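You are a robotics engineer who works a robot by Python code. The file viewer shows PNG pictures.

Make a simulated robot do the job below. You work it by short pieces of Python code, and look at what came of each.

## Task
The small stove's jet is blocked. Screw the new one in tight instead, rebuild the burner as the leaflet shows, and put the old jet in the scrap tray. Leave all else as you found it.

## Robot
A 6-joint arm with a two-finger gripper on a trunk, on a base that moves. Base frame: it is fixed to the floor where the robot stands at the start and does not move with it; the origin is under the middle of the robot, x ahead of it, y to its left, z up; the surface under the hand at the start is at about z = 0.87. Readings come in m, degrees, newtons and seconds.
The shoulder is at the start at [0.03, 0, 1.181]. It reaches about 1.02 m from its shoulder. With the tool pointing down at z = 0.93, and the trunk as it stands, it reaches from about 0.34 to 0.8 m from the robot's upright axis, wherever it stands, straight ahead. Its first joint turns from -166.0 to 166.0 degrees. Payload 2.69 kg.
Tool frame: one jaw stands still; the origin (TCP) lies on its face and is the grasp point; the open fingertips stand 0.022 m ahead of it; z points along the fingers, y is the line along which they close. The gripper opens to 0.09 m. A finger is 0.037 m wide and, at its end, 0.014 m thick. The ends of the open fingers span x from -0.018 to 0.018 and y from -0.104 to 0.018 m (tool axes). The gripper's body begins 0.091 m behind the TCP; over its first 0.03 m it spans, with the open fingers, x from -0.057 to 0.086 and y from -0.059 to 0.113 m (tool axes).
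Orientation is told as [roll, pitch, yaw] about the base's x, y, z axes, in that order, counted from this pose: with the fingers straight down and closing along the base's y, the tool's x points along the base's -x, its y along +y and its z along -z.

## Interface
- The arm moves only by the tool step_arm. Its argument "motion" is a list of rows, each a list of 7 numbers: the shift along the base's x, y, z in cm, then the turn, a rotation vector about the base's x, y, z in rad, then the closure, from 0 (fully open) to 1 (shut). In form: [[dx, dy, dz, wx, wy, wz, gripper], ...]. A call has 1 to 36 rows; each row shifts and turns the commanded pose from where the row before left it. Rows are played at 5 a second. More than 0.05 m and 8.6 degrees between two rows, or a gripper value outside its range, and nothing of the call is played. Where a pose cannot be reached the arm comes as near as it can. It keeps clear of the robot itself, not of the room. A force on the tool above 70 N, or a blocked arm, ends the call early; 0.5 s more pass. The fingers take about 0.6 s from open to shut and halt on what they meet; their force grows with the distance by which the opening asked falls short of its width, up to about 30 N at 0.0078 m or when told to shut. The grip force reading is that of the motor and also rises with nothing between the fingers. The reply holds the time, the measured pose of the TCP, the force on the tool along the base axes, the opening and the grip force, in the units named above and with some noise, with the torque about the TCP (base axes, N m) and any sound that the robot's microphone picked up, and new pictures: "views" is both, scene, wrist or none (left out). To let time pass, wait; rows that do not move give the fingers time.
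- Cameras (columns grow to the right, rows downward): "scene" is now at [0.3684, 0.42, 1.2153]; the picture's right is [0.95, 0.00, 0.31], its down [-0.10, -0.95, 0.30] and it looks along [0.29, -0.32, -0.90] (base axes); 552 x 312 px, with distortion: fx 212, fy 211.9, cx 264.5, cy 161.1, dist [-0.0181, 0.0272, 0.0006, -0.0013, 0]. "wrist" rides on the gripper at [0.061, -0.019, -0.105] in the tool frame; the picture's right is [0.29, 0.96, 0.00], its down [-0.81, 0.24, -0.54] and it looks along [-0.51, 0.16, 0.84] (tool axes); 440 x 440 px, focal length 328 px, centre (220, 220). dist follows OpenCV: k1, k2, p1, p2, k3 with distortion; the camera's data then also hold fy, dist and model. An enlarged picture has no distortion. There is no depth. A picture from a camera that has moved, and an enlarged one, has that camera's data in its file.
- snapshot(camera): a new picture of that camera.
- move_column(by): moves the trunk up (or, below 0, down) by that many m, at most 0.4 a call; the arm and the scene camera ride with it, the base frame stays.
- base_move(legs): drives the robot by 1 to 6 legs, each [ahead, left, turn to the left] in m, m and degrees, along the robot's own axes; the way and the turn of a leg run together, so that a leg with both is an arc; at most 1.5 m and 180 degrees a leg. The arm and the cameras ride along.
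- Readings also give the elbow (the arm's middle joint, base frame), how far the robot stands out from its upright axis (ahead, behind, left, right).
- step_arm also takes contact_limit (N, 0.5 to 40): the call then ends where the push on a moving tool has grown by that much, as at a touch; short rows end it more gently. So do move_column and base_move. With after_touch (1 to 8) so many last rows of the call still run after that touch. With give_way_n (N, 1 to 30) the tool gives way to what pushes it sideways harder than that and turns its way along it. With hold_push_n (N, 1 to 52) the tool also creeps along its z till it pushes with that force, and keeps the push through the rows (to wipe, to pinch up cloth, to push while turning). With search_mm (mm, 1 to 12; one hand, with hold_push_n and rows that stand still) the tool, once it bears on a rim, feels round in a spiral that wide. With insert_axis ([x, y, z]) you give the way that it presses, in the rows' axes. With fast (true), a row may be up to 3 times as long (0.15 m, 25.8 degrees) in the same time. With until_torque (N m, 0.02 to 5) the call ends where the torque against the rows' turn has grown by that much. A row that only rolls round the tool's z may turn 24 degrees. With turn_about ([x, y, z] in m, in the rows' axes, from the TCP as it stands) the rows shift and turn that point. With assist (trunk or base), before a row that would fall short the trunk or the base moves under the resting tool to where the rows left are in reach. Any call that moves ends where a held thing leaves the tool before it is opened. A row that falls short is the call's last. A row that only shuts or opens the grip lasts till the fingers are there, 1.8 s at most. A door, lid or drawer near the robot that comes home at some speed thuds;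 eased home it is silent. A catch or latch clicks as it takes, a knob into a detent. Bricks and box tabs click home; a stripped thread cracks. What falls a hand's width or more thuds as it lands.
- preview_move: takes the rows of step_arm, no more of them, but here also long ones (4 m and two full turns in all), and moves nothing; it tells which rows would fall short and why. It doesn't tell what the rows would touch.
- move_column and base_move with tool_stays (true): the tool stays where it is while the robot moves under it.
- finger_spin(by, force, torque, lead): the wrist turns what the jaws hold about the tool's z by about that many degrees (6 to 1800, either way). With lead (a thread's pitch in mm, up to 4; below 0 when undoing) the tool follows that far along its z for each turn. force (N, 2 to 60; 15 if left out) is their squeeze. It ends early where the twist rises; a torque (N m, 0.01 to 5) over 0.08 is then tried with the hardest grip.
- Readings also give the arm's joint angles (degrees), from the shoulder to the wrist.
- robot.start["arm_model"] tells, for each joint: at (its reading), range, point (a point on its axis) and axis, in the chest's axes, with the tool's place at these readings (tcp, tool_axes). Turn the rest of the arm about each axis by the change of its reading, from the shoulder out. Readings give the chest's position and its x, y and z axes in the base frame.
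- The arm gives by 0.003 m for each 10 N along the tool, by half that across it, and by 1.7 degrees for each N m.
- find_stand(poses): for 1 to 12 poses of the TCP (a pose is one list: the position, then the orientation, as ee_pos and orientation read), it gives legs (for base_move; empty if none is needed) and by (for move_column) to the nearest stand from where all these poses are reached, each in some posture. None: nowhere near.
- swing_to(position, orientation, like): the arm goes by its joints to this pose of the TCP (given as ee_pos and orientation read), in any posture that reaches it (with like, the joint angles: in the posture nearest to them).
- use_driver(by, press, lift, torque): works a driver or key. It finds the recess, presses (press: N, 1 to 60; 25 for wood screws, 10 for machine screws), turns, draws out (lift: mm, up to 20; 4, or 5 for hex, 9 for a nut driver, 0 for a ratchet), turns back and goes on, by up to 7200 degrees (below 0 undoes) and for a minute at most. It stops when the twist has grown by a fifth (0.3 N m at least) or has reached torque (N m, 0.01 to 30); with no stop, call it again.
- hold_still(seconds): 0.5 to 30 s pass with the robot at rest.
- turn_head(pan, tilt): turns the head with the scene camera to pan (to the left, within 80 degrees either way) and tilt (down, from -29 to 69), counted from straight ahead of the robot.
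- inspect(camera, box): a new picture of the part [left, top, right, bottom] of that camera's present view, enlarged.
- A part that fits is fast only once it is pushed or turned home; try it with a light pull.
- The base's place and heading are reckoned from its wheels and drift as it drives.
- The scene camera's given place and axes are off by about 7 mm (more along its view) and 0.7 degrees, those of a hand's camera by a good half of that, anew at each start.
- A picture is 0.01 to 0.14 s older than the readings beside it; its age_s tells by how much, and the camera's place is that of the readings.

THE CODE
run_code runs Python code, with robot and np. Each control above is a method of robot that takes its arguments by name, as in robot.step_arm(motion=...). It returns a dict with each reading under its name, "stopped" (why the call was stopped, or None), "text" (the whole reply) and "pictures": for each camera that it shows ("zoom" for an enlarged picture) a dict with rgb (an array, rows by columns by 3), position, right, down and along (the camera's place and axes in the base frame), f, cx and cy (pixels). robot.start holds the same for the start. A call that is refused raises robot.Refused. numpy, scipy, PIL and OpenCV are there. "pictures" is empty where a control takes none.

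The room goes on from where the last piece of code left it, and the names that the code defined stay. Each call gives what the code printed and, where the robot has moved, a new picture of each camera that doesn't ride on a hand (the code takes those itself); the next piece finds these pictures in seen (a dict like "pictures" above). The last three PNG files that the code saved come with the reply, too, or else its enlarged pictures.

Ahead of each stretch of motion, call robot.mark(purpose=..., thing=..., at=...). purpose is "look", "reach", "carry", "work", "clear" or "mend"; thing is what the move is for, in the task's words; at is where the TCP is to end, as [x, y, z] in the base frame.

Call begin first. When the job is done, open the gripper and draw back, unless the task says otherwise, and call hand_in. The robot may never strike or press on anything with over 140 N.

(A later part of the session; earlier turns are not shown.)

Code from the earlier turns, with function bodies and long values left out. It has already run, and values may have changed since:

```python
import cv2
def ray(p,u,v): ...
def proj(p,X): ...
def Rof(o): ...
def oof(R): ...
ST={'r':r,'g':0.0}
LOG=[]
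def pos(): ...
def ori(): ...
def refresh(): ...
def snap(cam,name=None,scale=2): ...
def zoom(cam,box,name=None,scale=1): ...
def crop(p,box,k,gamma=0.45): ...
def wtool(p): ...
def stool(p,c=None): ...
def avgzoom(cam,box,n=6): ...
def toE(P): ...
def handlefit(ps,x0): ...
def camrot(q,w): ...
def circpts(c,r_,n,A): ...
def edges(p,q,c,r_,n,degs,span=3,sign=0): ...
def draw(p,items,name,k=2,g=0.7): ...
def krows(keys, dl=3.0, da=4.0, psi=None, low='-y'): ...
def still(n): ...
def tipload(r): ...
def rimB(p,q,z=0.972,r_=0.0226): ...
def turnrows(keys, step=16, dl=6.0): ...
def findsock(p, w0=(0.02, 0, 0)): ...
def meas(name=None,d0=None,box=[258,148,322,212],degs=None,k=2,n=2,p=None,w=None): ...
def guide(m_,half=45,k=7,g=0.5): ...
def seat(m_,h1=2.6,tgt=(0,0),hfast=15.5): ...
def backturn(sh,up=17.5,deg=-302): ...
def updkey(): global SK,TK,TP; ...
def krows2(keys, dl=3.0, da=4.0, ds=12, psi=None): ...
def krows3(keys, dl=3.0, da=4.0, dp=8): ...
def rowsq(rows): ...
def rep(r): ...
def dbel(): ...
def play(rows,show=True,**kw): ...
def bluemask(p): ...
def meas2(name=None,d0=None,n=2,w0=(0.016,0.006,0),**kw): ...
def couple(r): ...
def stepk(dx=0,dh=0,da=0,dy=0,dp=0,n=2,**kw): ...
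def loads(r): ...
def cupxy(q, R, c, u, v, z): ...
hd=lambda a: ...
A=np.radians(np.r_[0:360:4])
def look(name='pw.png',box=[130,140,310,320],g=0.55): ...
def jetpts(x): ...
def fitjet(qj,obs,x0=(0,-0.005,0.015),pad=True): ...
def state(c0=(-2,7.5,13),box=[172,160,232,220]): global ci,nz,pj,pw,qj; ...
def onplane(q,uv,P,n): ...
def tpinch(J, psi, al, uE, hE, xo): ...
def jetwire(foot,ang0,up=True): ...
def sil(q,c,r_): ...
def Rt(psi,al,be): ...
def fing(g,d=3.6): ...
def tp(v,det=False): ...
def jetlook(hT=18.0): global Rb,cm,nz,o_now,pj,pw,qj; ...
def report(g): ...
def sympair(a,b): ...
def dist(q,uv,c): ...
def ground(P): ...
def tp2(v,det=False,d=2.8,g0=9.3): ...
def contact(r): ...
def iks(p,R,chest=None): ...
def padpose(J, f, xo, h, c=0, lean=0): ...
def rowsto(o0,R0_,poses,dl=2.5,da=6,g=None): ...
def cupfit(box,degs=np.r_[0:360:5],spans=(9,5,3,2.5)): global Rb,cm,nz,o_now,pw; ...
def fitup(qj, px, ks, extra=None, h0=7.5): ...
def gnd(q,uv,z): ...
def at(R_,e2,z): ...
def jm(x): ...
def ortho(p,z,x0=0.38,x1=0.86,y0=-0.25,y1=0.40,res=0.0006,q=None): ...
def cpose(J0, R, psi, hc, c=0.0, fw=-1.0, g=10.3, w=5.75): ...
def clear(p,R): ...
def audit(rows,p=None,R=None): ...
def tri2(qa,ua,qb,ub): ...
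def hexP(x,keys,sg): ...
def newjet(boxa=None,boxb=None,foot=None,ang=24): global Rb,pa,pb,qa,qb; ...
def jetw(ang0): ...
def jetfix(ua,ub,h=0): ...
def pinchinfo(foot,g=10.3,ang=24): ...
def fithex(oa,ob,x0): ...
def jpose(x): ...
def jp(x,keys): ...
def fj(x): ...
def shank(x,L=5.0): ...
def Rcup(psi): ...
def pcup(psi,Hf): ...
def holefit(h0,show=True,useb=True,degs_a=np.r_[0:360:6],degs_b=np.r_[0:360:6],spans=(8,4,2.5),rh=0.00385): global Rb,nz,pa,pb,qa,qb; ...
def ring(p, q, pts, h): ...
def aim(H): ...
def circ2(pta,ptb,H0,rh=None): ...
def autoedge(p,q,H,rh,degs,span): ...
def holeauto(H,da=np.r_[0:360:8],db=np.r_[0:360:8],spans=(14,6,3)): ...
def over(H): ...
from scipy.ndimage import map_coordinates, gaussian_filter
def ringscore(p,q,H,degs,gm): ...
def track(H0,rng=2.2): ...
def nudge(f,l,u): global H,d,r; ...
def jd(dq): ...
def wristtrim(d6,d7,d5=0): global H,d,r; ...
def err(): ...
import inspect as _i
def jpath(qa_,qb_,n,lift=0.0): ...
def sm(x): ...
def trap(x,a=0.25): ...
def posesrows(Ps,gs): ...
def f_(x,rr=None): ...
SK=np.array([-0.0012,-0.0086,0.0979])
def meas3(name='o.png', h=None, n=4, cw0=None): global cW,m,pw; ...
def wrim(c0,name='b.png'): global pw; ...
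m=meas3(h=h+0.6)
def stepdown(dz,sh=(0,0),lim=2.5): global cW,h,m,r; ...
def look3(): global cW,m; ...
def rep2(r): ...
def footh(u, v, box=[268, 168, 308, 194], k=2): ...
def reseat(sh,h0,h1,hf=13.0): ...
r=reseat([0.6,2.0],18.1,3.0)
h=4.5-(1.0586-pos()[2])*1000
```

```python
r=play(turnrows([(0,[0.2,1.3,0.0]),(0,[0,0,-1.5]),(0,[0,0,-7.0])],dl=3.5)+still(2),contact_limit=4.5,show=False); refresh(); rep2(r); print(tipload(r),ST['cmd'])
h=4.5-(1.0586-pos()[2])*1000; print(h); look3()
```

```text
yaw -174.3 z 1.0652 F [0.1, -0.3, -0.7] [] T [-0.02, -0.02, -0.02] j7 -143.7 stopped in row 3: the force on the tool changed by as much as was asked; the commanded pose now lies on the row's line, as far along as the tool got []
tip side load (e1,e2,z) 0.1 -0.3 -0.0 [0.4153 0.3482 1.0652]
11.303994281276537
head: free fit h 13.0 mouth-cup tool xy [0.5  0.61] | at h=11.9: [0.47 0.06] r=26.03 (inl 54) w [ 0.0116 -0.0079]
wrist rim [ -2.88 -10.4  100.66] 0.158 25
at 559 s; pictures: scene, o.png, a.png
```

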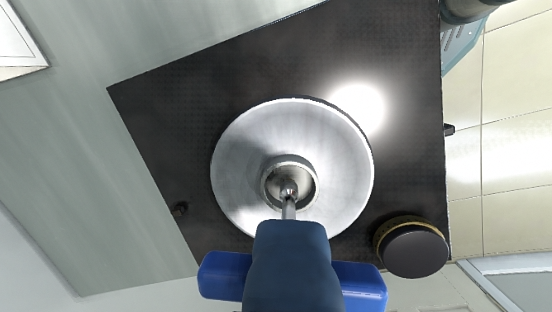

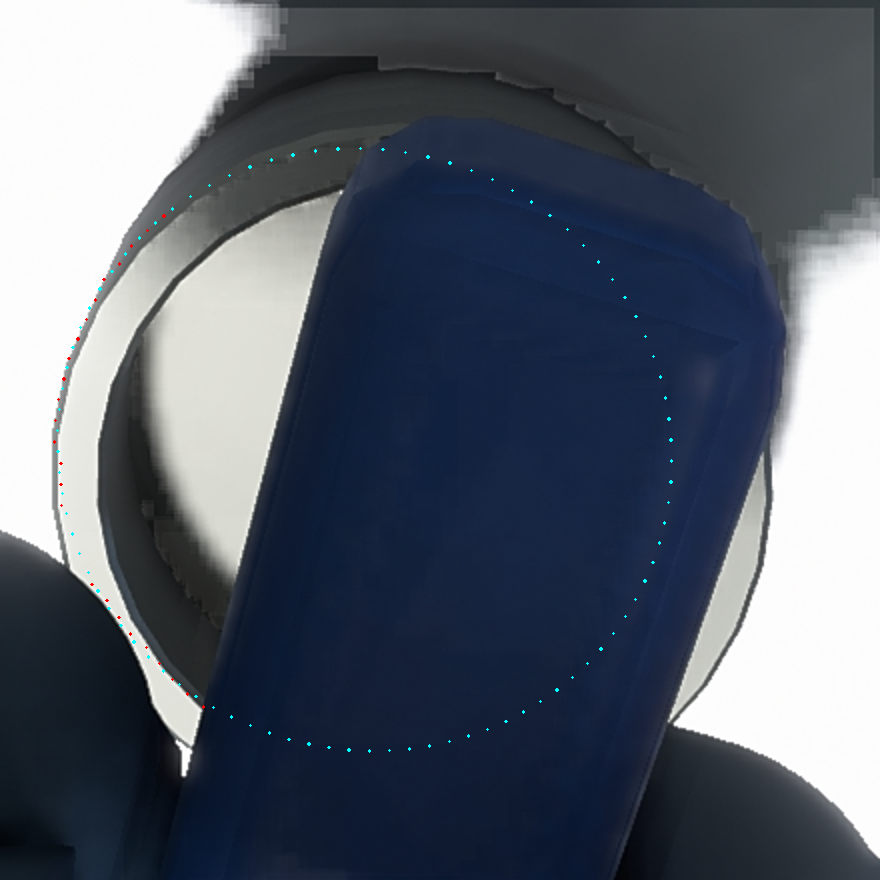

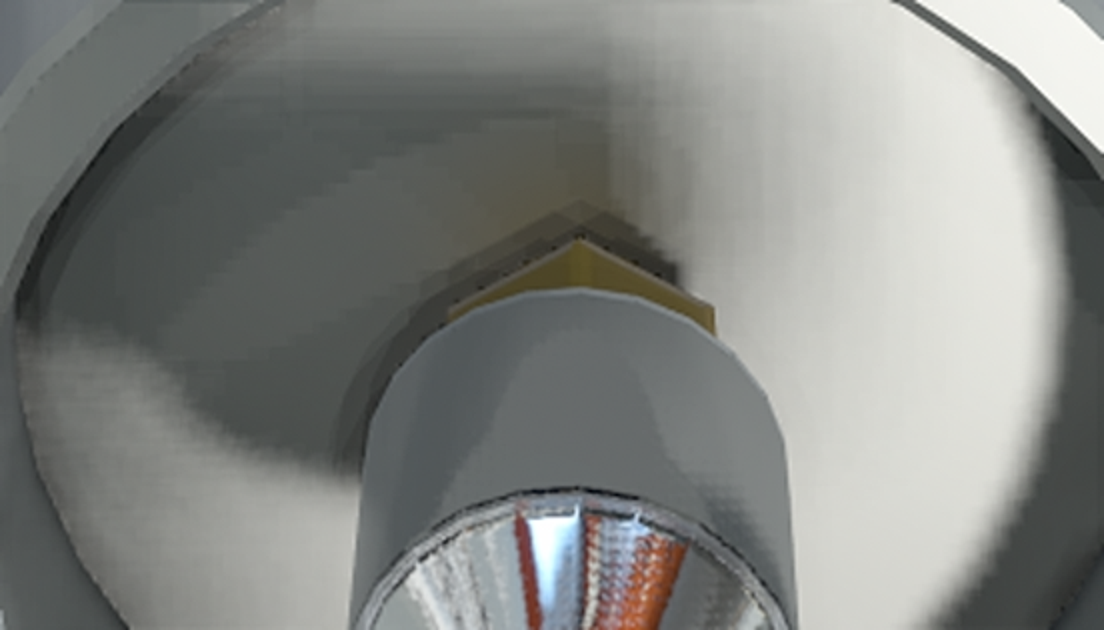

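```python
m=meas3(h=h+0.6); print(footh(581,238))
pz=avgzoom('scene',[278,172,302,186],8); crop(pz,[0,0,pz['rgb'].shape[1],pz['rgb'].shape[0]],2,0.6).save('a.png')
print(LOG[-1][-400:])
```

```text
head: free fit h 13.0 mouth-cup tool xy [0.5 0.6] | at h=11.9: [0.47 0.06] r=26.03 (inl 53) w [ 0.0116 -0.0079]
(1.7155025186580888, np.float64(36.48701062220678))
n, up): [-0.25, 0.29]
robot x, y, heading: [0.0003, -0.0028, -0.2]
stands out: [0.501, 0.27, 0.41, 0.27]
chest position: [0.0027, 0.0024, 1.1809]
chest axes: [[1.0, 0.0, -0.0023], [0.0, 1.0, -0.0017], [0.0023, 0.0017, 1.0]]
head pan, tilt: [5.0, 19.9]
stopped in row 3: the force on the tool changed by as much as was asked; the commanded pose now lies on the row's line, as far along as the tool got
at 559 s; pictures: o.png, a.png
```

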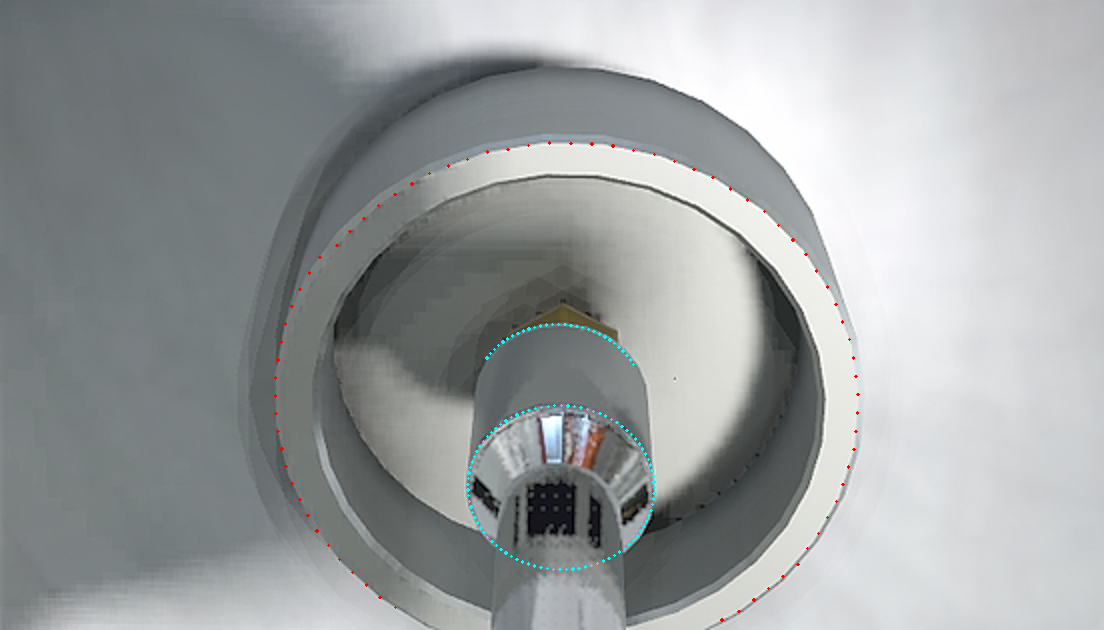

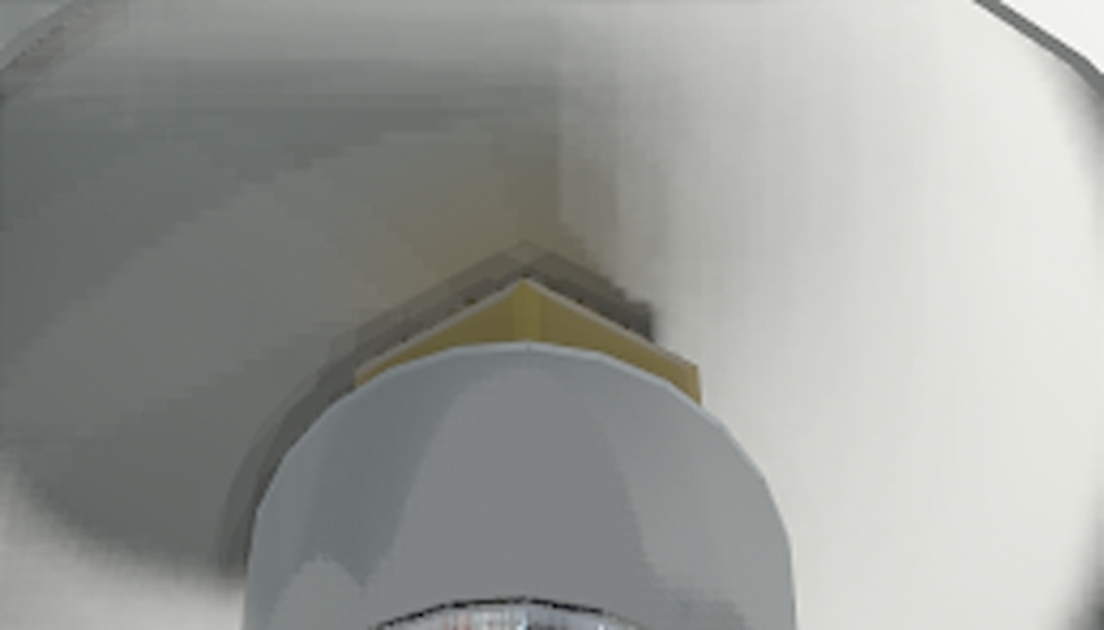

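```python
r=play(turnrows([(3.3,[0.2,-0.6,0.0]),(0,[0,0,-1.5]),(0,[0,0,-6.0])],dl=2.5)+still(2),contact_limit=8,show=False); refresh(); rep2(r); print(tipload(r),ST['cmd'])
h=4.5-(1.0586-pos()[2])*1000; print(h); look3()
```

```text
yaw -171.2 z 1.0579 F [-1.3, -1.8, 0.1] ['mean force: [-0.81, -1.49, -0.43]'] T [-0.1, 0.08, -0.01] j7 -146.8 None []
tip side load (e1,e2,z) -1.1 -0.6 -0.1 [0.416  0.3477 1.0577]
3.7959488261443646
head: free fit h 4.4 mouth-cup tool xy [0.38 1.07] | at h=4.4: [0.4  1.08] r=26.19 (inl 43) w [ 0.0111 -0.0083]
wrist rim [ -5.09 -10.42  97.7 ] 0.021 11
at 560 s; pictures: scene, o.png, a.png
```

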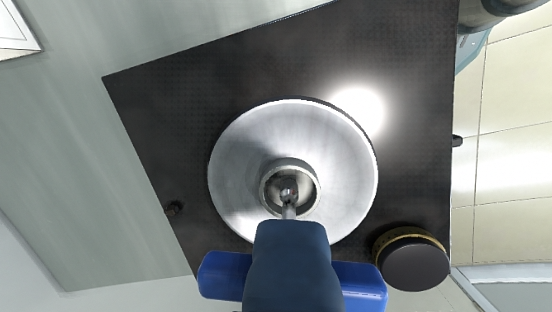

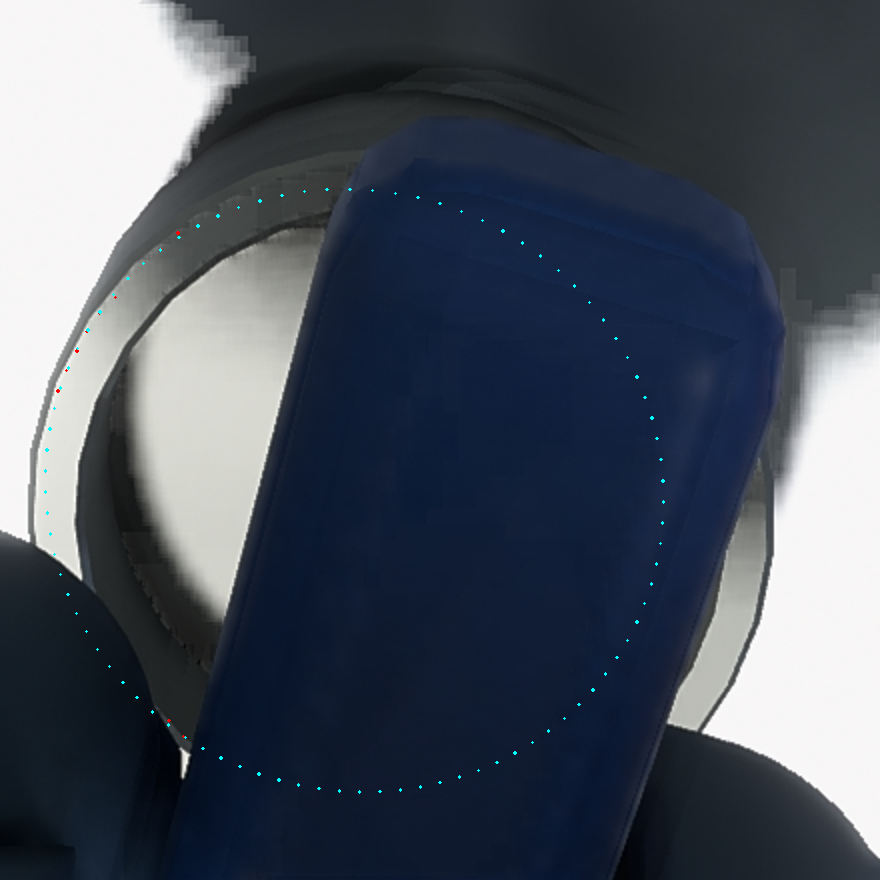

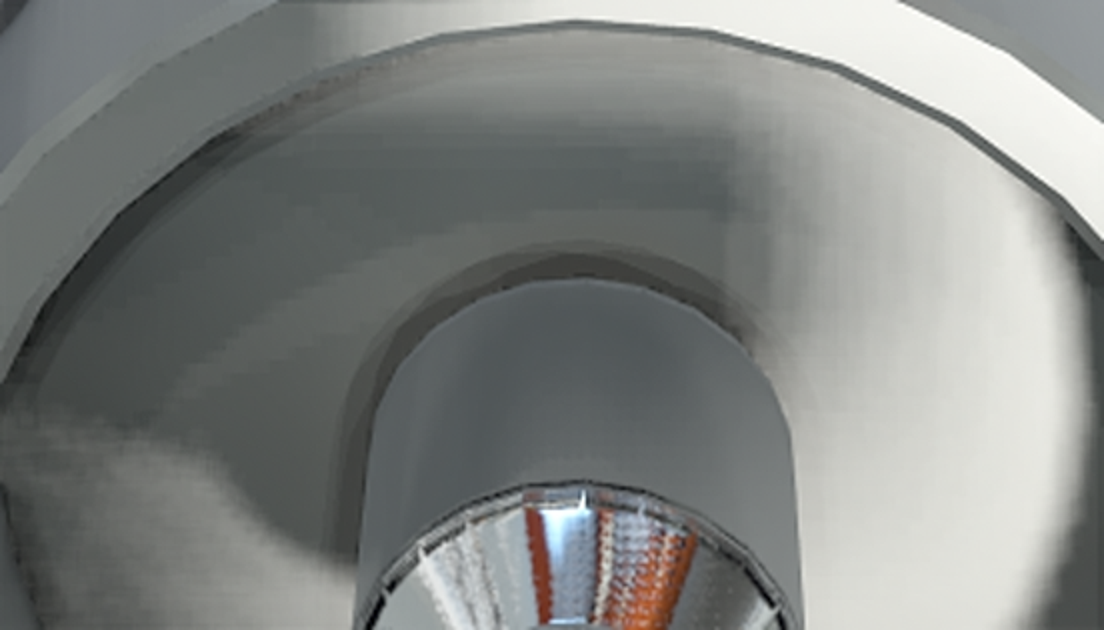

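```python
TP=np.array([0.0,-0.0072,0.0979])
def hnow(): return 4.5-(1.0586-pos()[2])*1000
def jetmeas(show='a.png'):
    global pz
    pz=avgzoom('scene',[264,160,312,192],6); rgb=np.asarray(pz['rgb']).astype(float); s_=pz['f']/212
    yel=(rgb[...,0]+rgb[...,1])/2-rgb[...,2]; yl=gaussian_filter(yel,0.7); mk=yl>max(18,0.5*np.percentile(yl[yl>15],60))
    n_,lab,st,_=cv2.connectedComponentsWithStats(mk.astype(np.uint8)); i=1+np.argmax(st[1:,4]); mk=lab==i
    xs=np.where(mk.any(0))[0]; top=np.array([np.argmax(mk[:,x]) for x in xs]); bot=np.array([mk.shape[0]-np.argmax(mk[::-1,x]) for x in xs])
    xc=xs[np.argmin(gaussian_filter(top.astype(float),3))]
    L_=(xs<xc-6)&(xs>xs[0]+5); R_=(xs>xc+6)&(xs<xs[-1]-5)
    a1=np.polyfit(xs[L_]+.5,top[L_],1); a2=np.polyfit(xs[R_]+.5,top[R_],1); xa=(a2[1]-a1[1])/(a1[0]-a2[0]); ya=np.polyval(a1,xa)
    w=findsock(pz,(0.012,-0.008,0)); q=camrot(stool(pz),w); R=Rof(pz['o']); nz=R.T@[0,0,-1.]
    # rim's near inner edge straight above the apex
    g_=gaussian_filter(rgb.mean(2),0.7); col=g_[:,int(xa)-6:int(xa)+7].mean(1); lo=int(ya-95*s_/9.8); 
    j=np.arange(max(lo,2),int(ya-45*s_/9.8)); d2=col[j-2]+col[j+2]-2*col[j]; jr=j[np.argmax(d2)]; k_=np.argmax(d2); vr=jr+0.5+(0.5*(d2[k_-1]-d2[k_+1])/(d2[k_-1]-2*d2[k_]+d2[k_+1]) if 0<k_<len(j)-1 else 0)
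    h_=hnow(); 
    def at(u,v,z):
        o_,d_=ray(q,u,v); o_=R@(o_-SK)*1000; d_=R@d_; return o_+d_*(z-h_-o_[2])/d_[2]
    ty=R[:,1]; tx=R[:,0]; rim=at(xa,vr,14.0)@ty-22.5
    from scipy.optimize import brentq
    foot=brentq(lambda z:at(xa,ya,z)@ty-5.74-rim,-6,10)
    pl,pa_,pr=[at(u,v,foot) for u,v in ((xs[0],np.polyval(a1,xs[0])),(xa,ya),(xs[-1]+1,np.polyval(a2,xs[-1]+1)))]
    ang=(np.degrees(np.arctan2(*(pa_-pl)[1::-1]))+np.degrees(np.arctan2(*(pr-pa_)[1::-1])))/2
    e_=(pa_-pl)/np.linalg.norm(pa_-pl)+(pr-pa_)/np.linalg.norm(pr-pa_); ang=np.degrees(np.arctan2(e_[1],e_[0]))+90
    rot=(ang-(ori()[2]+30)+30)%60-30
    res=dict(h=h_,foot=foot,x=-(pl+pr)@tx/2,y=-rim,rot=rot,w=np.round(w[:2],4)); print({k:(round(v,2) if np.isscalar(v) else v) for k,v in res.items()})
    draw(pz,[(np.array([[xa,ya],[xa,vr],[xs[0],np.polyval(a1,xs[0])],[xs[-1]+1,np.polyval(a2,xs[-1]+1)]]),'red'),(proj(q,circpts(SK,0.0078,[0,0,1],A[8:38])),'cyan')],show,2,0.7)
    return res
r=play(turnrows([(-8,[-0.35,-0.65,0]),(-287,[0,0,-0.6]),(-10,[0,0,0])],step=16)+still(1),until_torque=0.25,fast=True,show=False); rep2(r); print(tipload(r))
if not r['stopped']:
    r=backturn([0,0,0],up=14.0,deg=305); rep2(r); print(refresh(),ST['cmd']); J=jetmeas()
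```

```text
yaw -115.7 z 1.0582 F [0.2, -2.4, -1.5] [] T [-0.25, -0.06, -0.03] j7 157.6 None []
tip side load (e1,e2,z) -0.5 -2.5 -0.1
yaw -171.1 z 1.0726 F [-0.3, -1.2, -0.4] [] T [0.03, 0.01, 0.01] j7 -147.0 None []
(array([0.4165, 0.3464, 1.0738]), array([  -0.2668,    0.1685, -170.9579])) [0.4156 0.347  1.0711]
Traceback (most recent call last):
  File "code331", line 31, in <module>
    r=backturn([0,0,0],up=14.0,deg=305); rep2(r); print(refresh(),ST['cmd']); J=jetmeas()
                                                                                ~~~~~~~^^
  File "code331", line 21, in jetmeas
    foot=brentq(lambda z:at(xa,ya,z)@ty-5.74-rim,-6,10)
ValueError: f(a) and f(b) must have different signs
at 569 s; pictures: scene, 3110_zoom.png, 3112_zoom.png, 3114_zoom.png
```

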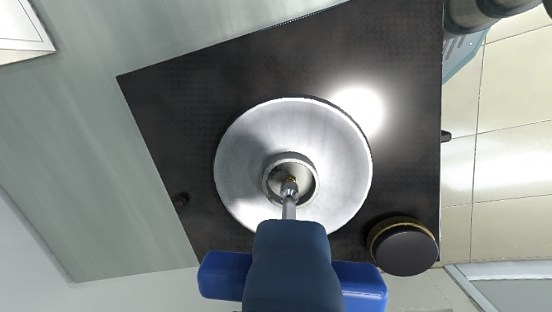

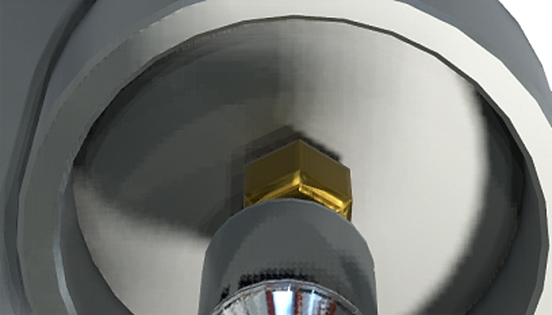

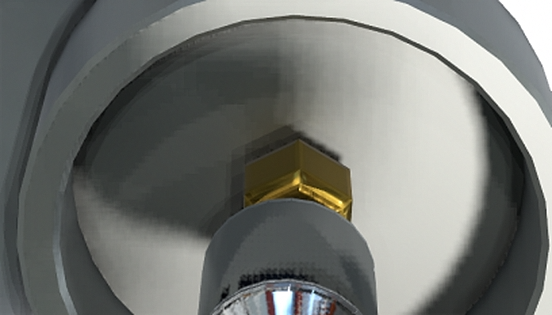

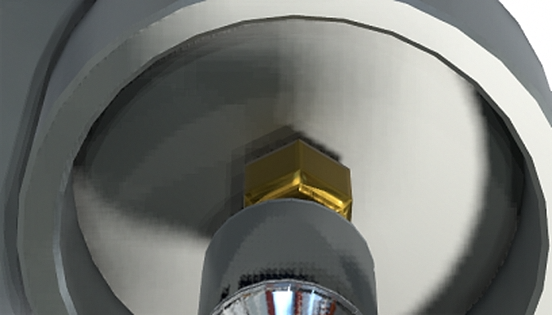

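```python
src=_i.getsource(jetmeas).replace('ya-95*s_/9.8','ya-140*s_/9.8').replace('ya-45*s_/9.8','ya-100*s_/9.8').replace('[264,160,312,192]','[264,159,312,191]')
exec(src); JSRC=src
J=jetmeas()
```

```text
{'h': np.float64(19.73), 'foot': 3.29, 'x': np.float64(1.51), 'y': np.float64(-0.56), 'rot': np.float64(-0.01), 'w': array([ 0.012 , -0.0085])}
at 569 s; pictures: a.png
```

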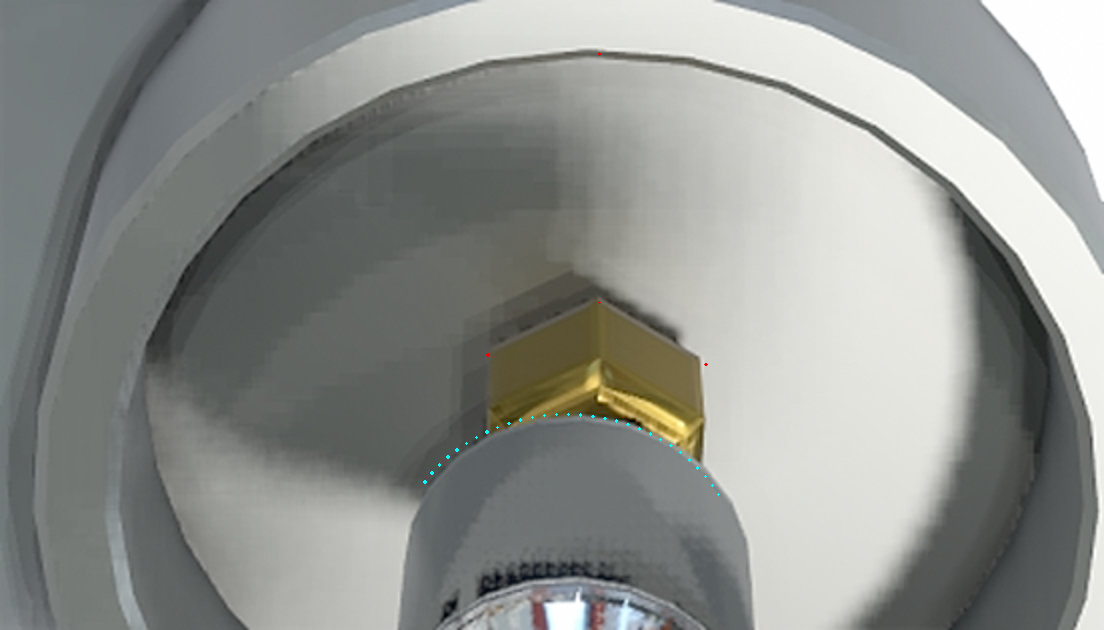

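```python
h=hnow(); m=meas3(h=h+0.6); cW=wrim([-3.2,-6.6,82.7+h],'b.png')
```

```text
head: free fit h 20.2 mouth-cup tool xy [0.93 0.3 ] | at h=20.3: [0.95 0.37] r=26.21 (inl 46) w [ 0.012  -0.0102]
wrist rim [ -3.3   -6.55 101.63] 0.031 31
at 569 s; pictures: o.png, b.png
```

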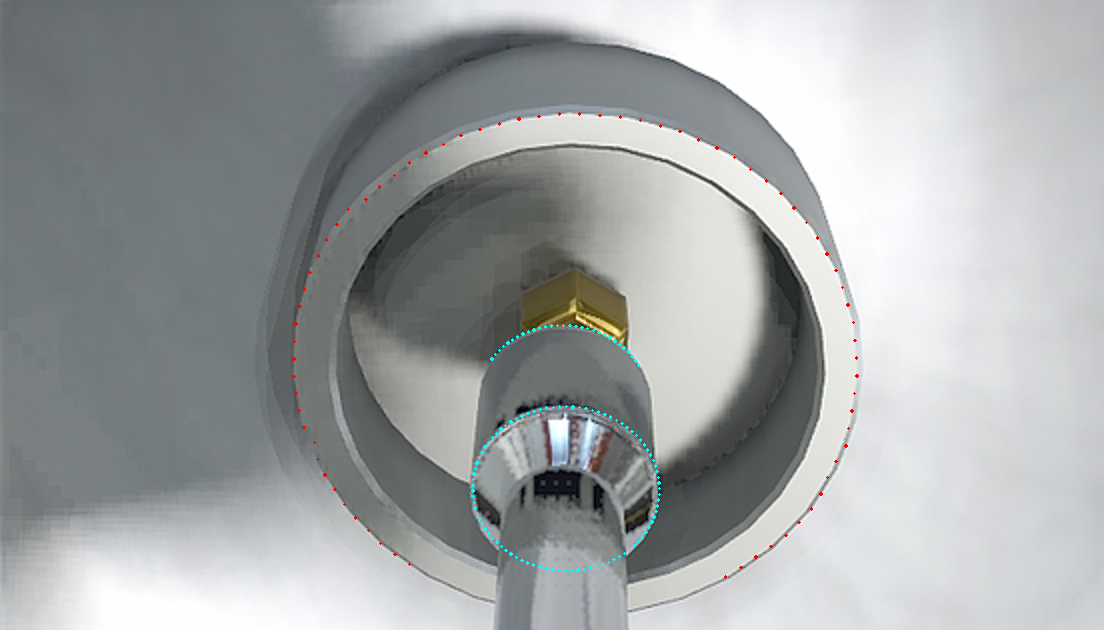

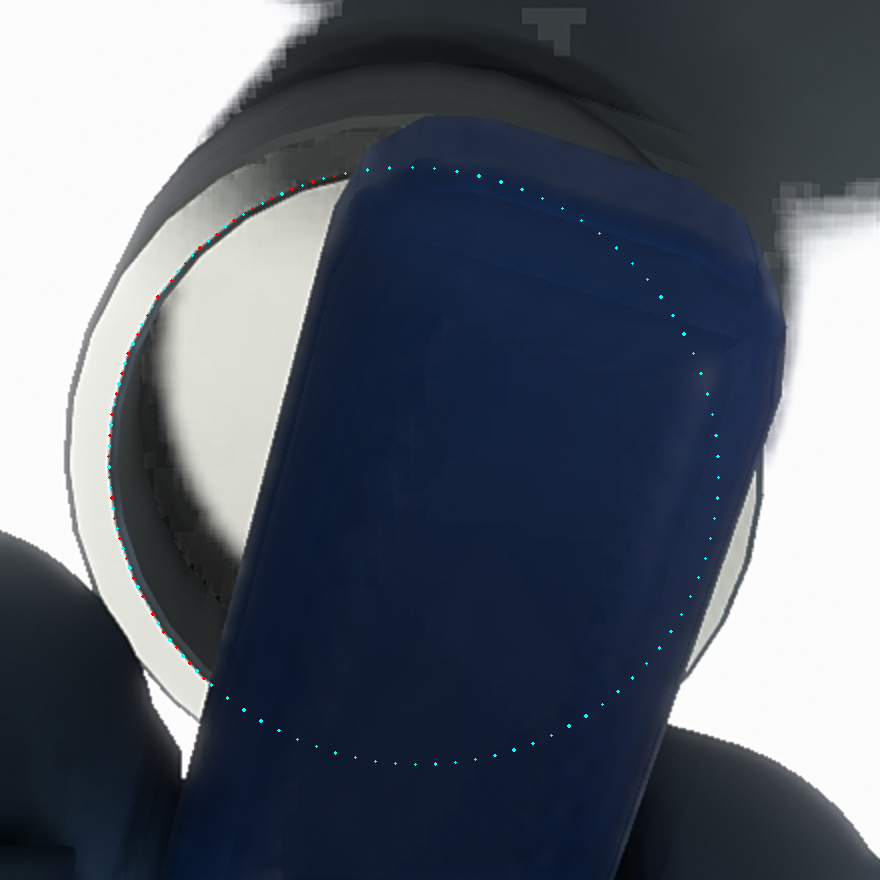

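```python
def reseat2(sh,zseat,rot=0.0,zf=1.0665):
    z0=ST['cmd'][2]
    play(turnrows([(rot,[sh[0],sh[1],(zf-z0)*1000])],dl=6),show=False)
    r=play(turnrows([(0,[0,0,(zseat-zf)*1000])],dl=3.2)+still(2),contact_limit=8.0,show=False); refresh()
    print('seat: h now %.1f'%hnow(),tipload(r),ST['cmd']); rep2(r); return r
def mforce(r):
    mf=[l for l in r['text'].split('\n') if l.startswith('mean force')]; return np.array(eval(mf[0].split(':')[1])) if mf else np.array(r['wrist_force'])
def stroke(rel,deg=305):
    r=play(turnrows([(-8,[rel[0],rel[1],0]),(-(deg-18),[0,0,-0.6]),(-10,[0,0,0])],step=16)+still(1),until_torque=0.25,fast=True,show=False); rep2(r); print(tipload(r)); return r
r=reseat2([0.35,-0.25],1.0573)
if not r['stopped']:
    rel=np.clip(mforce(r)[:2]*0.4,-1,1); r=stroke(rel)
    if not r['stopped']:
        r=backturn([0,0,0],up=13.5,deg=305); rep2(r); print(refresh(),ST['cmd']); J=jetmeas(); h=hnow(); m=meas3(h=h+0.6)
```

```text
seat: h now 3.1 tip side load (e1,e2,z) -0.8 -0.6 -0.1 [0.416  0.3468 1.0573]
yaw -171.1 z 1.0576 F [-0.6, -1.0, -1.6] ['mean force: [-0.75, -1.29, -0.97]'] T [-0.09, 0.05, 0.0] j7 -146.7 None []
yaw -115.9 z 1.0575 F [0.8, 2.0, -3.1] [] T [0.18, -0.07, -0.01] j7 157.1 None []
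tip side load (e1,e2,z) 1.4 1.4 0.0
yaw -171.1 z 1.0727 F [0.3, 0.3, -0.5] [] T [0.0, 0.02, -0.05] j7 -146.9 None []
(array([0.4161, 0.3467, 1.0724]), array([  -0.0606,    0.058 , -171.1364])) [0.4157 0.3462 1.0702]
{'h': np.float64(18.32), 'foot': 2.48, 'x': np.float64(0.46), 'y': np.float64(0.02), 'rot': np.float64(1.27), 'w': array([ 0.0115, -0.0094])}
head: free fit h 17.5 mouth-cup tool xy [ 0.28 -0.3 ] | at h=18.9: [0.35 0.39] r=26.42 (inl 48) w [ 0.0115 -0.0098]
at 580 s; pictures: scene, a.png, o.png
```

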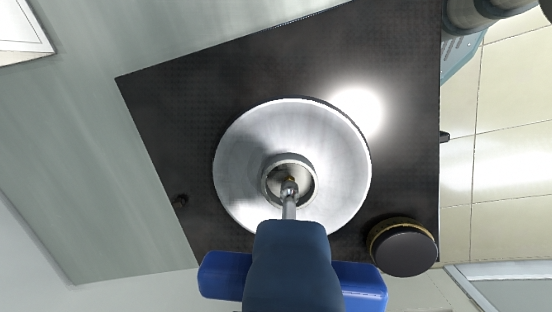

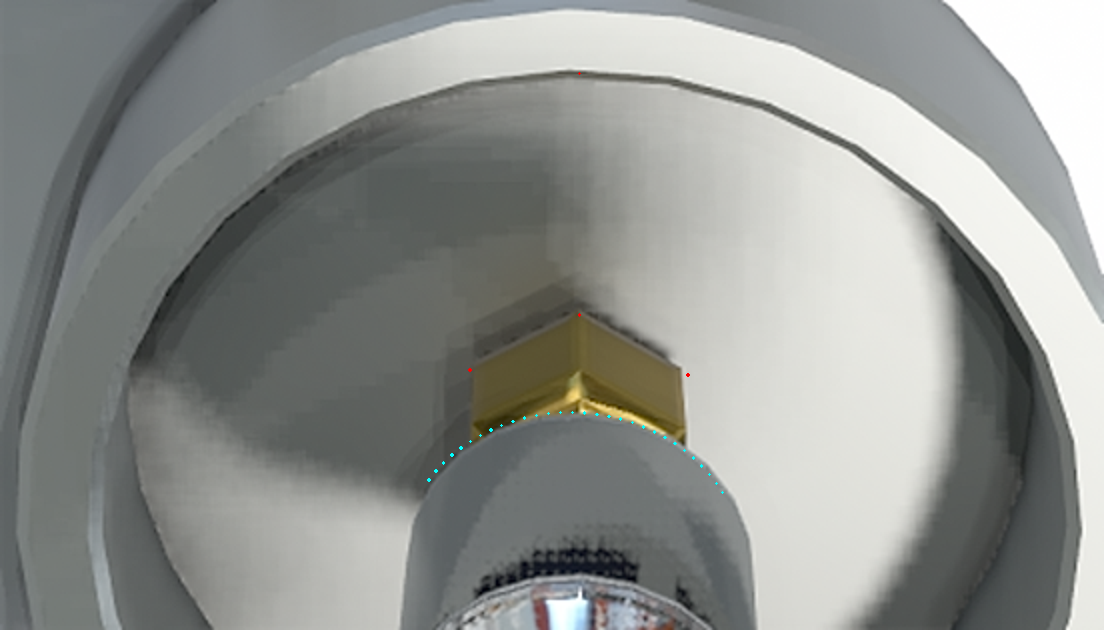

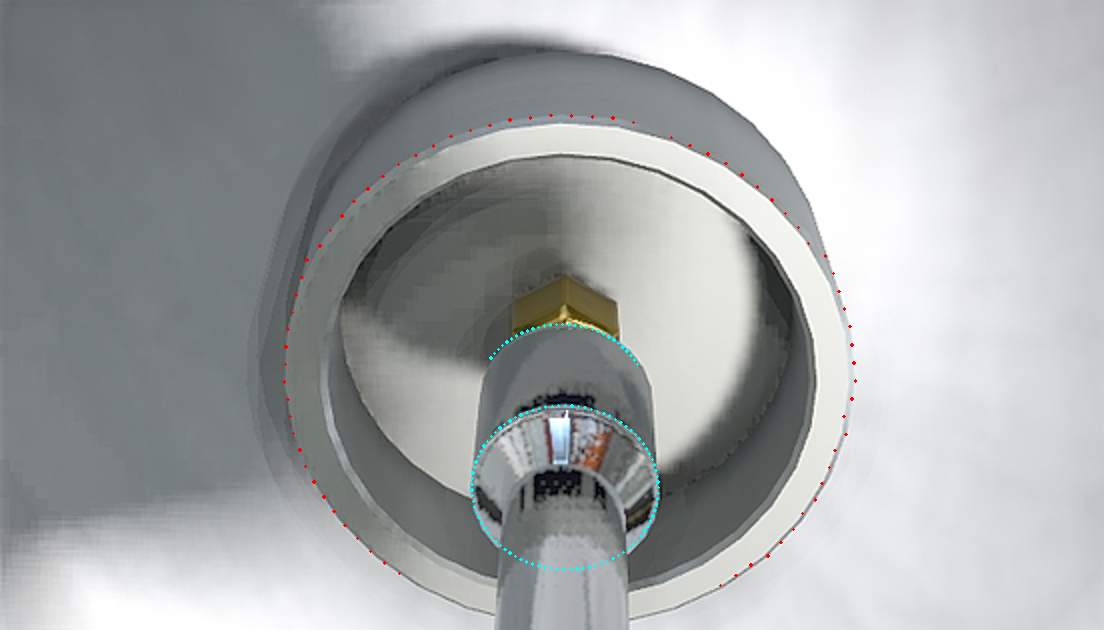

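```python
r=reseat2([0.3,0.2],1.0568,rot=1.0,zf=1.066)
if not r['stopped']:
    rel=np.clip(mforce(r)[:2]*0.4,-1,1); r=stroke(rel)
    if not r['stopped']:
        r=backturn([0,0,0],up=13.5,deg=305); rep2(r); print(refresh(),ST['cmd']); J=jetmeas()
```

```text
seat: h now 4.6 tip side load (e1,e2,z) 0.0 -0.0 0.0 [0.4161 0.3465 1.0568]
yaw -170.0 z 1.0580 F [0.4, -0.6, -0.5] ['mean force: [0.21, -0.01, -0.85]'] T [0.0, 0.0, -0.02] j7 -147.9 None []
yaw -114.8 z 1.0579 F [0.2, 1.8, -1.7] [] T [0.1, 0.02, -0.02] j7 156.4 None []
tip side load (e1,e2,z) 0.2 1.0 0.0
yaw -169.9 z 1.0725 F [0.3, 0.6, -1.2] [] T [-0.03, 0.0, -0.02] j7 -148.1 None []
(array([0.4165, 0.346 , 1.0712]), array([  -0.0215,    0.0634, -169.8821])) [0.4162 0.3465 1.0697]
{'h': np.float64(17.13), 'foot': 1.54, 'x': np.float64(0.54), 'y': np.float64(-0.14), 'rot': np.float64(1.03), 'w': array([ 0.0117, -0.0097])}
at 590 s; pictures: scene, a.png
```

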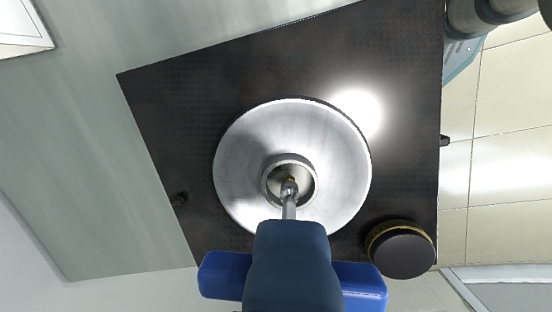

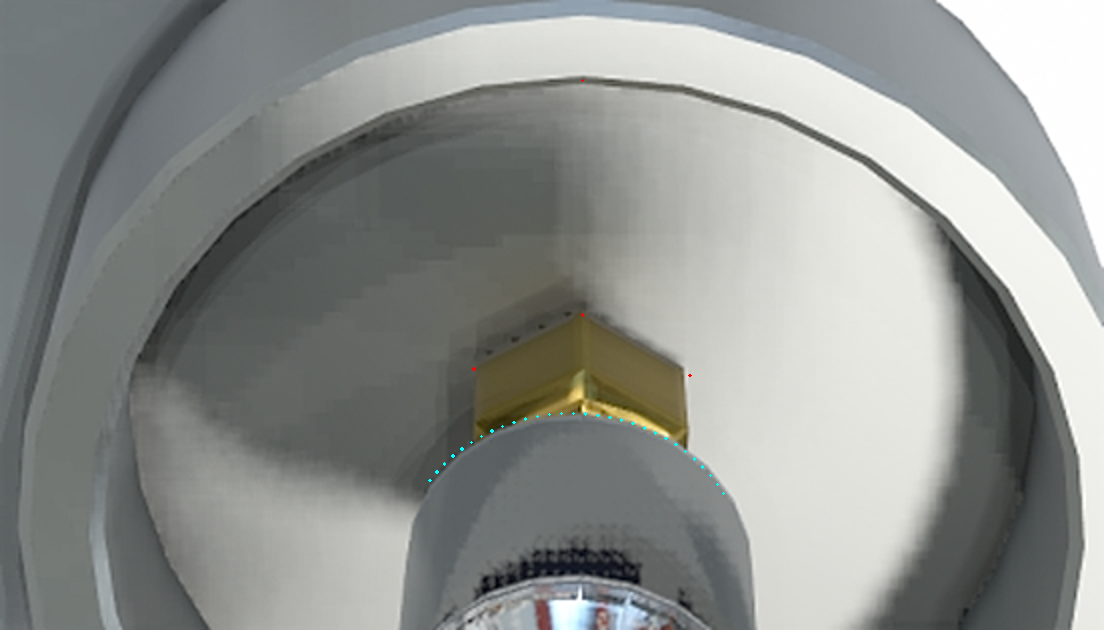

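```python
r=reseat2([0.2,0.1],1.0562,rot=0.0,zf=1.0655)
if not r['stopped']:
    rel=np.clip(mforce(r)[:2]*0.4,-1,1)
    r=play(turnrows([(-8,[rel[0],rel[1],0]),(-112,[0,0,-0.2]),(-24,[0,0,0])],step=16),until_torque=0.2,fast=True,show=False); rep2(r)
    if not r['stopped']:
        r=play(turnrows([(-161,[0,0,-0.3])],step=6.5)+still(2),until_torque=0.2,show=False); rep2(r); print(tipload(r))
```

```text
seat: h now 4.1 tip side load (e1,e2,z) -0.6 0.0 -0.0 [0.4164 0.3466 1.0562]
yaw -170.0 z 1.0580 F [-0.3, 1.0, -1.5] ['mean force: [-0.62, -0.1, -1.3]'] T [-0.02, 0.05, 0.01] j7 -148.1 None []
yaw 46.0 z 1.0578 F [-3.6, -0.2, -1.7] [] T [0.04, 0.39, -0.02] j7 -3.2 None []
yaw -55.6 z 1.0583 F [-0.7, 0.3, -0.8] [] T [0.03, -0.02, 0.03] j7 97.3 stopped in row 18: the torque grew by the amount asked; the commanded pose is now the measured one []
tip side load (e1,e2,z) 0.3 0.2 -0.0
at 598 s; pictures: scene
```

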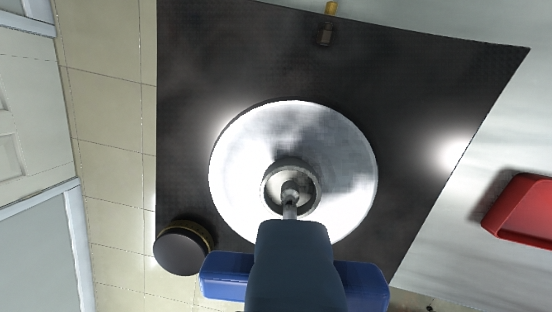

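```python
print(r['text'])
r=play(turnrows([(0,[0,0,-2.4])],dl=1.2),contact_limit=4,show=False); rep2(r)
r=play(turnrows([(-10,[0,0,0])],step=2.0)+still(3),until_torque=0.8,show=False); rep2(r); print(tipload(r),oof(ST['cmdR']),r['finger_gap'],r['finger_force'])
```

```text
t: 597.9
ee_pos: [0.4213, 0.3587, 1.0583]
orientation: [-0.2, 0.4, -55.6]
wrist_force: [-0.7, 0.3, -0.8]
wrist_torque: [0.03, -0.02, 0.03]
finger_gap: 0.0167
finger_force: 29.6
joint angles: [-42.3, 27.8, 0.0, 104.6, 0.6, 47.6, 97.3]
elbow: [0.2, 0.1523, 1.5223]
joints allow a turn about the tool's z of: [70.0, -270.0]
trunk travel left (down, up): [-0.25, 0.29]
robot x, y, heading: [0.0003, -0.0028, -0.2]
stands out: [0.535, 0.27, 0.463, 0.27]
chest position: [0.0027, 0.0025, 1.1809]
chest axes: [[1.0, 0.0, -0.0023], [0.0, 1.0, -0.0018], [0.0023, 0.0018, 1.0]]
head pan, tilt: [5.0, 19.9]
stopped in row 18: the torque grew by the amount asked; the commanded pose is now the measured one
yaw -55.5 z 1.0549 F [-0.1, 0.5, 0.5] [] T [0.11, 0.05, 0.0] j7 97.1 None []
yaw -64.3 z 1.0541 F [3.5, -2.2, -1.9] ['mean force: [2.98, -1.94, -1.87]'] T [0.02, 0.06, 0.49] j7 105.8 None []
tip side load (e1,e2,z) -0.5 -0.0 0.0 [ -0.2   0.4 -65.6] 0.0167 30.3
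at 601 s; pictures: scene
```

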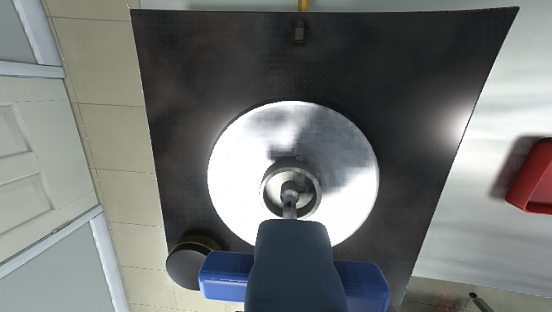

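```python
r=play(turnrows([(-8,[0.5,-0.3,0])],step=2.0)+still(2),until_torque=0.7,show=False); rep2(r); print(tipload(r),oof(ST['cmdR']),r['finger_gap'],r['finger_force'])
pw=snap('wrist','w.png'); x1,e=handlefit([(pw,wtool(pw))],[0,-0.0087,0.003,0]); print(x1*[1000,1000,1000,1],e)
```

```text
yaw -72.2 z 1.0563 F [0.0, -2.1, 1.4] ['mean force: [0.64, -1.84, 1.28]'] T [-0.02, 0.22, 0.61] j7 113.5 None []
tip side load (e1,e2,z) -2.2 0.1 0.2 [ -0.2   0.4 -73.6] 0.0167 29.9
[ 0.1523 -9.1946  2.5885 -0.7089] 0.9698057384838079
at 602 s; pictures: scene, w.png
```

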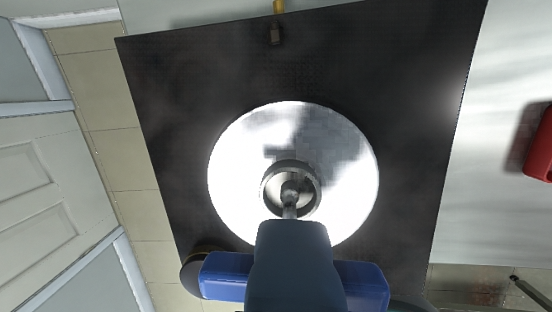

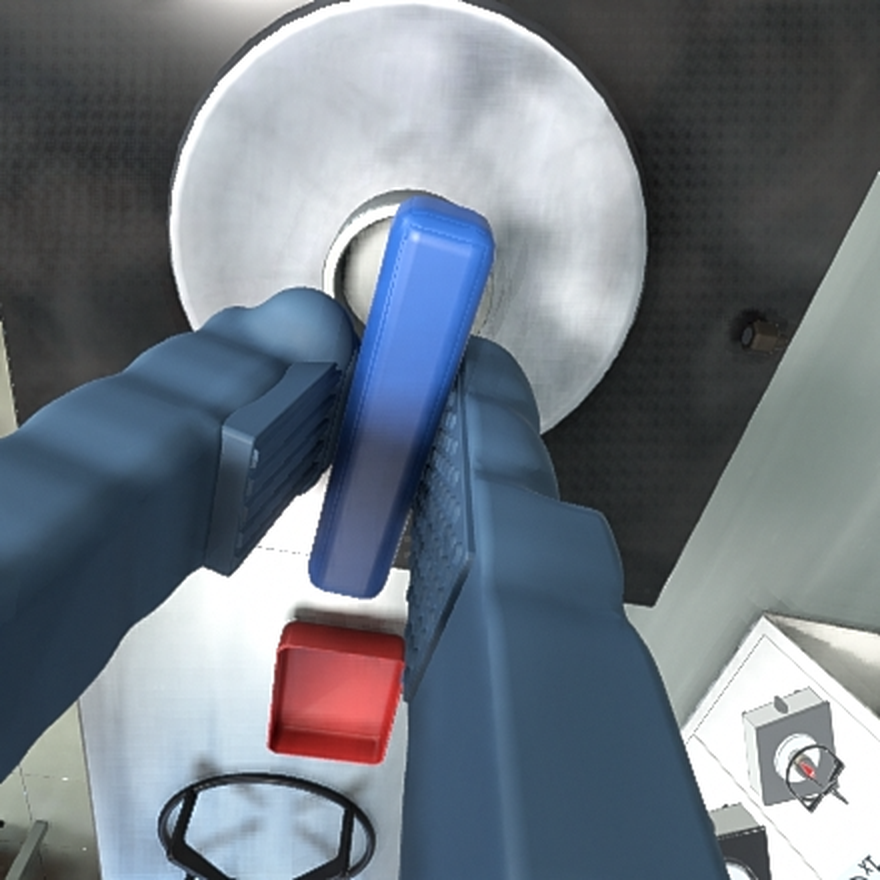

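```python
import re
prev=None
for i,l in enumerate(LOG):
    mt=re.search(r'wrist_torque: (\[.*\])',l)
    if mt and abs(eval(mt.group(1))[2])>0.2 or 'torque grew' in l or 'twist' in l or 'N m' in l:
        for j in (i-1,i,i+1):
            if j<len(LOG) and (prev is None or j>prev):
                L_=LOG[j].split('\n'); print(j,[x for x in L_ if x.startswith(('t:','orient','wrist_t','stopped','finger_gap')) or 'N m' in x or 'twist' in x]); prev=j
```

```text
20 ['t: 41.3', 'orientation: [0.2, -0.1, -66.4]', 'wrist_torque: [0.0, 0.02, 0.01]', 'finger_gap: 0.0169']
21 ['t: 60.5', 'orientation: [1.1, 1.7, -56.1]', 'wrist_torque: [-0.02, 0.08, 0.0]', 'finger_gap: 0.0169', 'stopped: the grip bears no more twist']
22 ['t: 63.5', 'orientation: [0.2, -0.1, -31.7]', 'wrist_torque: [-0.15, 0.02, -0.03]', 'finger_gap: 0.0169']
265 ['t: 594.0', 'orientation: [0.2, 0.6, 46.0]', 'wrist_torque: [0.04, 0.39, -0.02]', 'finger_gap: 0.0167']
266 ['t: 597.9', 'orientation: [-0.2, 0.4, -55.6]', 'wrist_torque: [0.03, -0.02, 0.03]', 'finger_gap: 0.0167', 'stopped in row 18: the torque grew by the amount asked; the commanded pose is now the measured one']
267 ['t: 598.6', 'orientation: [-0.3, 0.6, -55.5]', 'wrist_torque: [0.11, 0.05, 0.0]', 'finger_gap: 0.0167']
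268 ['t: 601.1', 'orientation: [-0.2, 0.6, -64.3]', 'wrist_torque: [0.02, 0.06, 0.49]', 'finger_gap: 0.0167']
269 ['t: 602.4', 'orientation: [-0.3, 0.6, -72.2]', 'wrist_torque: [-0.02, 0.22, 0.61]', 'finger_gap: 0.0167']
at 602 s; pictures: none, as the robot has not moved
```

```python
for j in range(20,27):
    print(j,[x for x in LOG[j].split('\n') if not x.startswith(('elbow','trunk','robot x','stands','chest','head pan','joint'))])
```

```text
20 ['t: 41.3', 'ee_pos: [0.4219, 0.3579, 1.0735]', 'orientation: [0.2, -0.1, -66.4]', 'wrist_force: [-0.2, 0.5, -0.1]', 'wrist_torque: [0.0, 0.02, 0.01]', 'finger_gap: 0.0169', 'finger_force: 29.7']
21 ['t: 60.5', 'ee_pos: [0.4213, 0.3564, 1.0556]', 'orientation: [1.1, 1.7, -56.1]', 'wrist_force: [-0.1, 0.7, -0.4]', 'wrist_torque: [-0.02, 0.08, 0.0]', 'finger_gap: 0.0169', 'finger_force: 30.2', 'turned: -4.0', 'stopped: the grip bears no more twist']
22 ['t: 63.5', 'ee_pos: [0.4175, 0.3624, 1.0559]', 'orientation: [0.2, -0.1, -31.7]', 'wrist_force: [0.1, -1.5, 0.7]', 'wrist_torque: [-0.15, 0.02, -0.03]', 'finger_gap: 0.0169', 'finger_force: 30.0']
23 ['t: 115.7', 'ee_pos: [0.4111, 0.3483, 1.0671]', 'orientation: [1.9, 1.8, 176.6]', 'wrist_force: [0.2, -0.1, 0.1]', 'wrist_torque: [-0.01, 0.0, 0.05]', 'finger_gap: 0.0169', 'finger_force: 29.7', 'turned: -111.0']
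24 ['t: 120.0', 'ee_pos: [0.4223, 0.3523, 1.0839]', 'orientation: [0.0, -0.2, -115.2]', 'wrist_force: [-0.4, -1.1, 0.0]', 'wrist_torque: [-0.01, 0.04, 0.06]', 'finger_gap: 0.0169', 'finger_force: 30.1']
25 ['t: 120.9', 'ee_pos: [0.4231, 0.3504, 1.0728]', 'orientation: [0.0, -0.3, -123.1]', 'wrist_force: [-0.1, 0.9, -1.2]', 'wrist_torque: [-0.01, -0.02, 0.01]', 'finger_gap: 0.0169', 'finger_force: 29.8']
26 ['t: 122.6', 'ee_pos: [0.423, 0.3497, 1.0554]', 'orientation: [-0.1, -0.2, -123.0]', 'wrist_force: [-0.5, 0.8, -1.7]', 'wrist_torque: [0.06, 0.05, 0.02]', 'finger_gap: 0.0169', 'finger_force: 30.4', "stopped in row 5: the force on the tool changed by as much as was asked; the commanded pose now lies on the row's line, as far along as the tool got"]
at 602 s; pictures: none, as the robot has not moved
```

```python
for k_ in range(3):
    r=play(turnrows([(-9,[0,0,0])],step=2.25)+still(1),until_torque=0.45,show=False); rep2(r); print(r['finger_gap'],r['finger_force'],[l for l in r['text'].split('\n') if not l.startswith(('t:','ee_','orie','wrist','finger','joint','elbow','trunk','robot','stands','chest','head'))])
    if r['stopped'] or r['wrist_torque'][2]>0.93: break
pw=snap('wrist','w.png'); x1,e=handlefit([(pw,wtool(pw))],[0,-0.0087,0.003,0]); print(x1*[1000,1000,1000,1],e)
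```

```text
yaw -75.5 z 1.0562 F [-1.7, -0.7, -1.7] [] T [0.02, -0.01, 0.5] j7 116.7 stopped in row 4: the torque grew by the amount asked; the commanded pose is now the measured one []
0.0173 30.4 ['stopped in row 4: the torque grew by the amount asked; the commanded pose is now the measured one']
[ 0.0069 -9.3548  2.7251 -1.1698] 0.8212736681254467
at 604 s; pictures: scene, w.png
```

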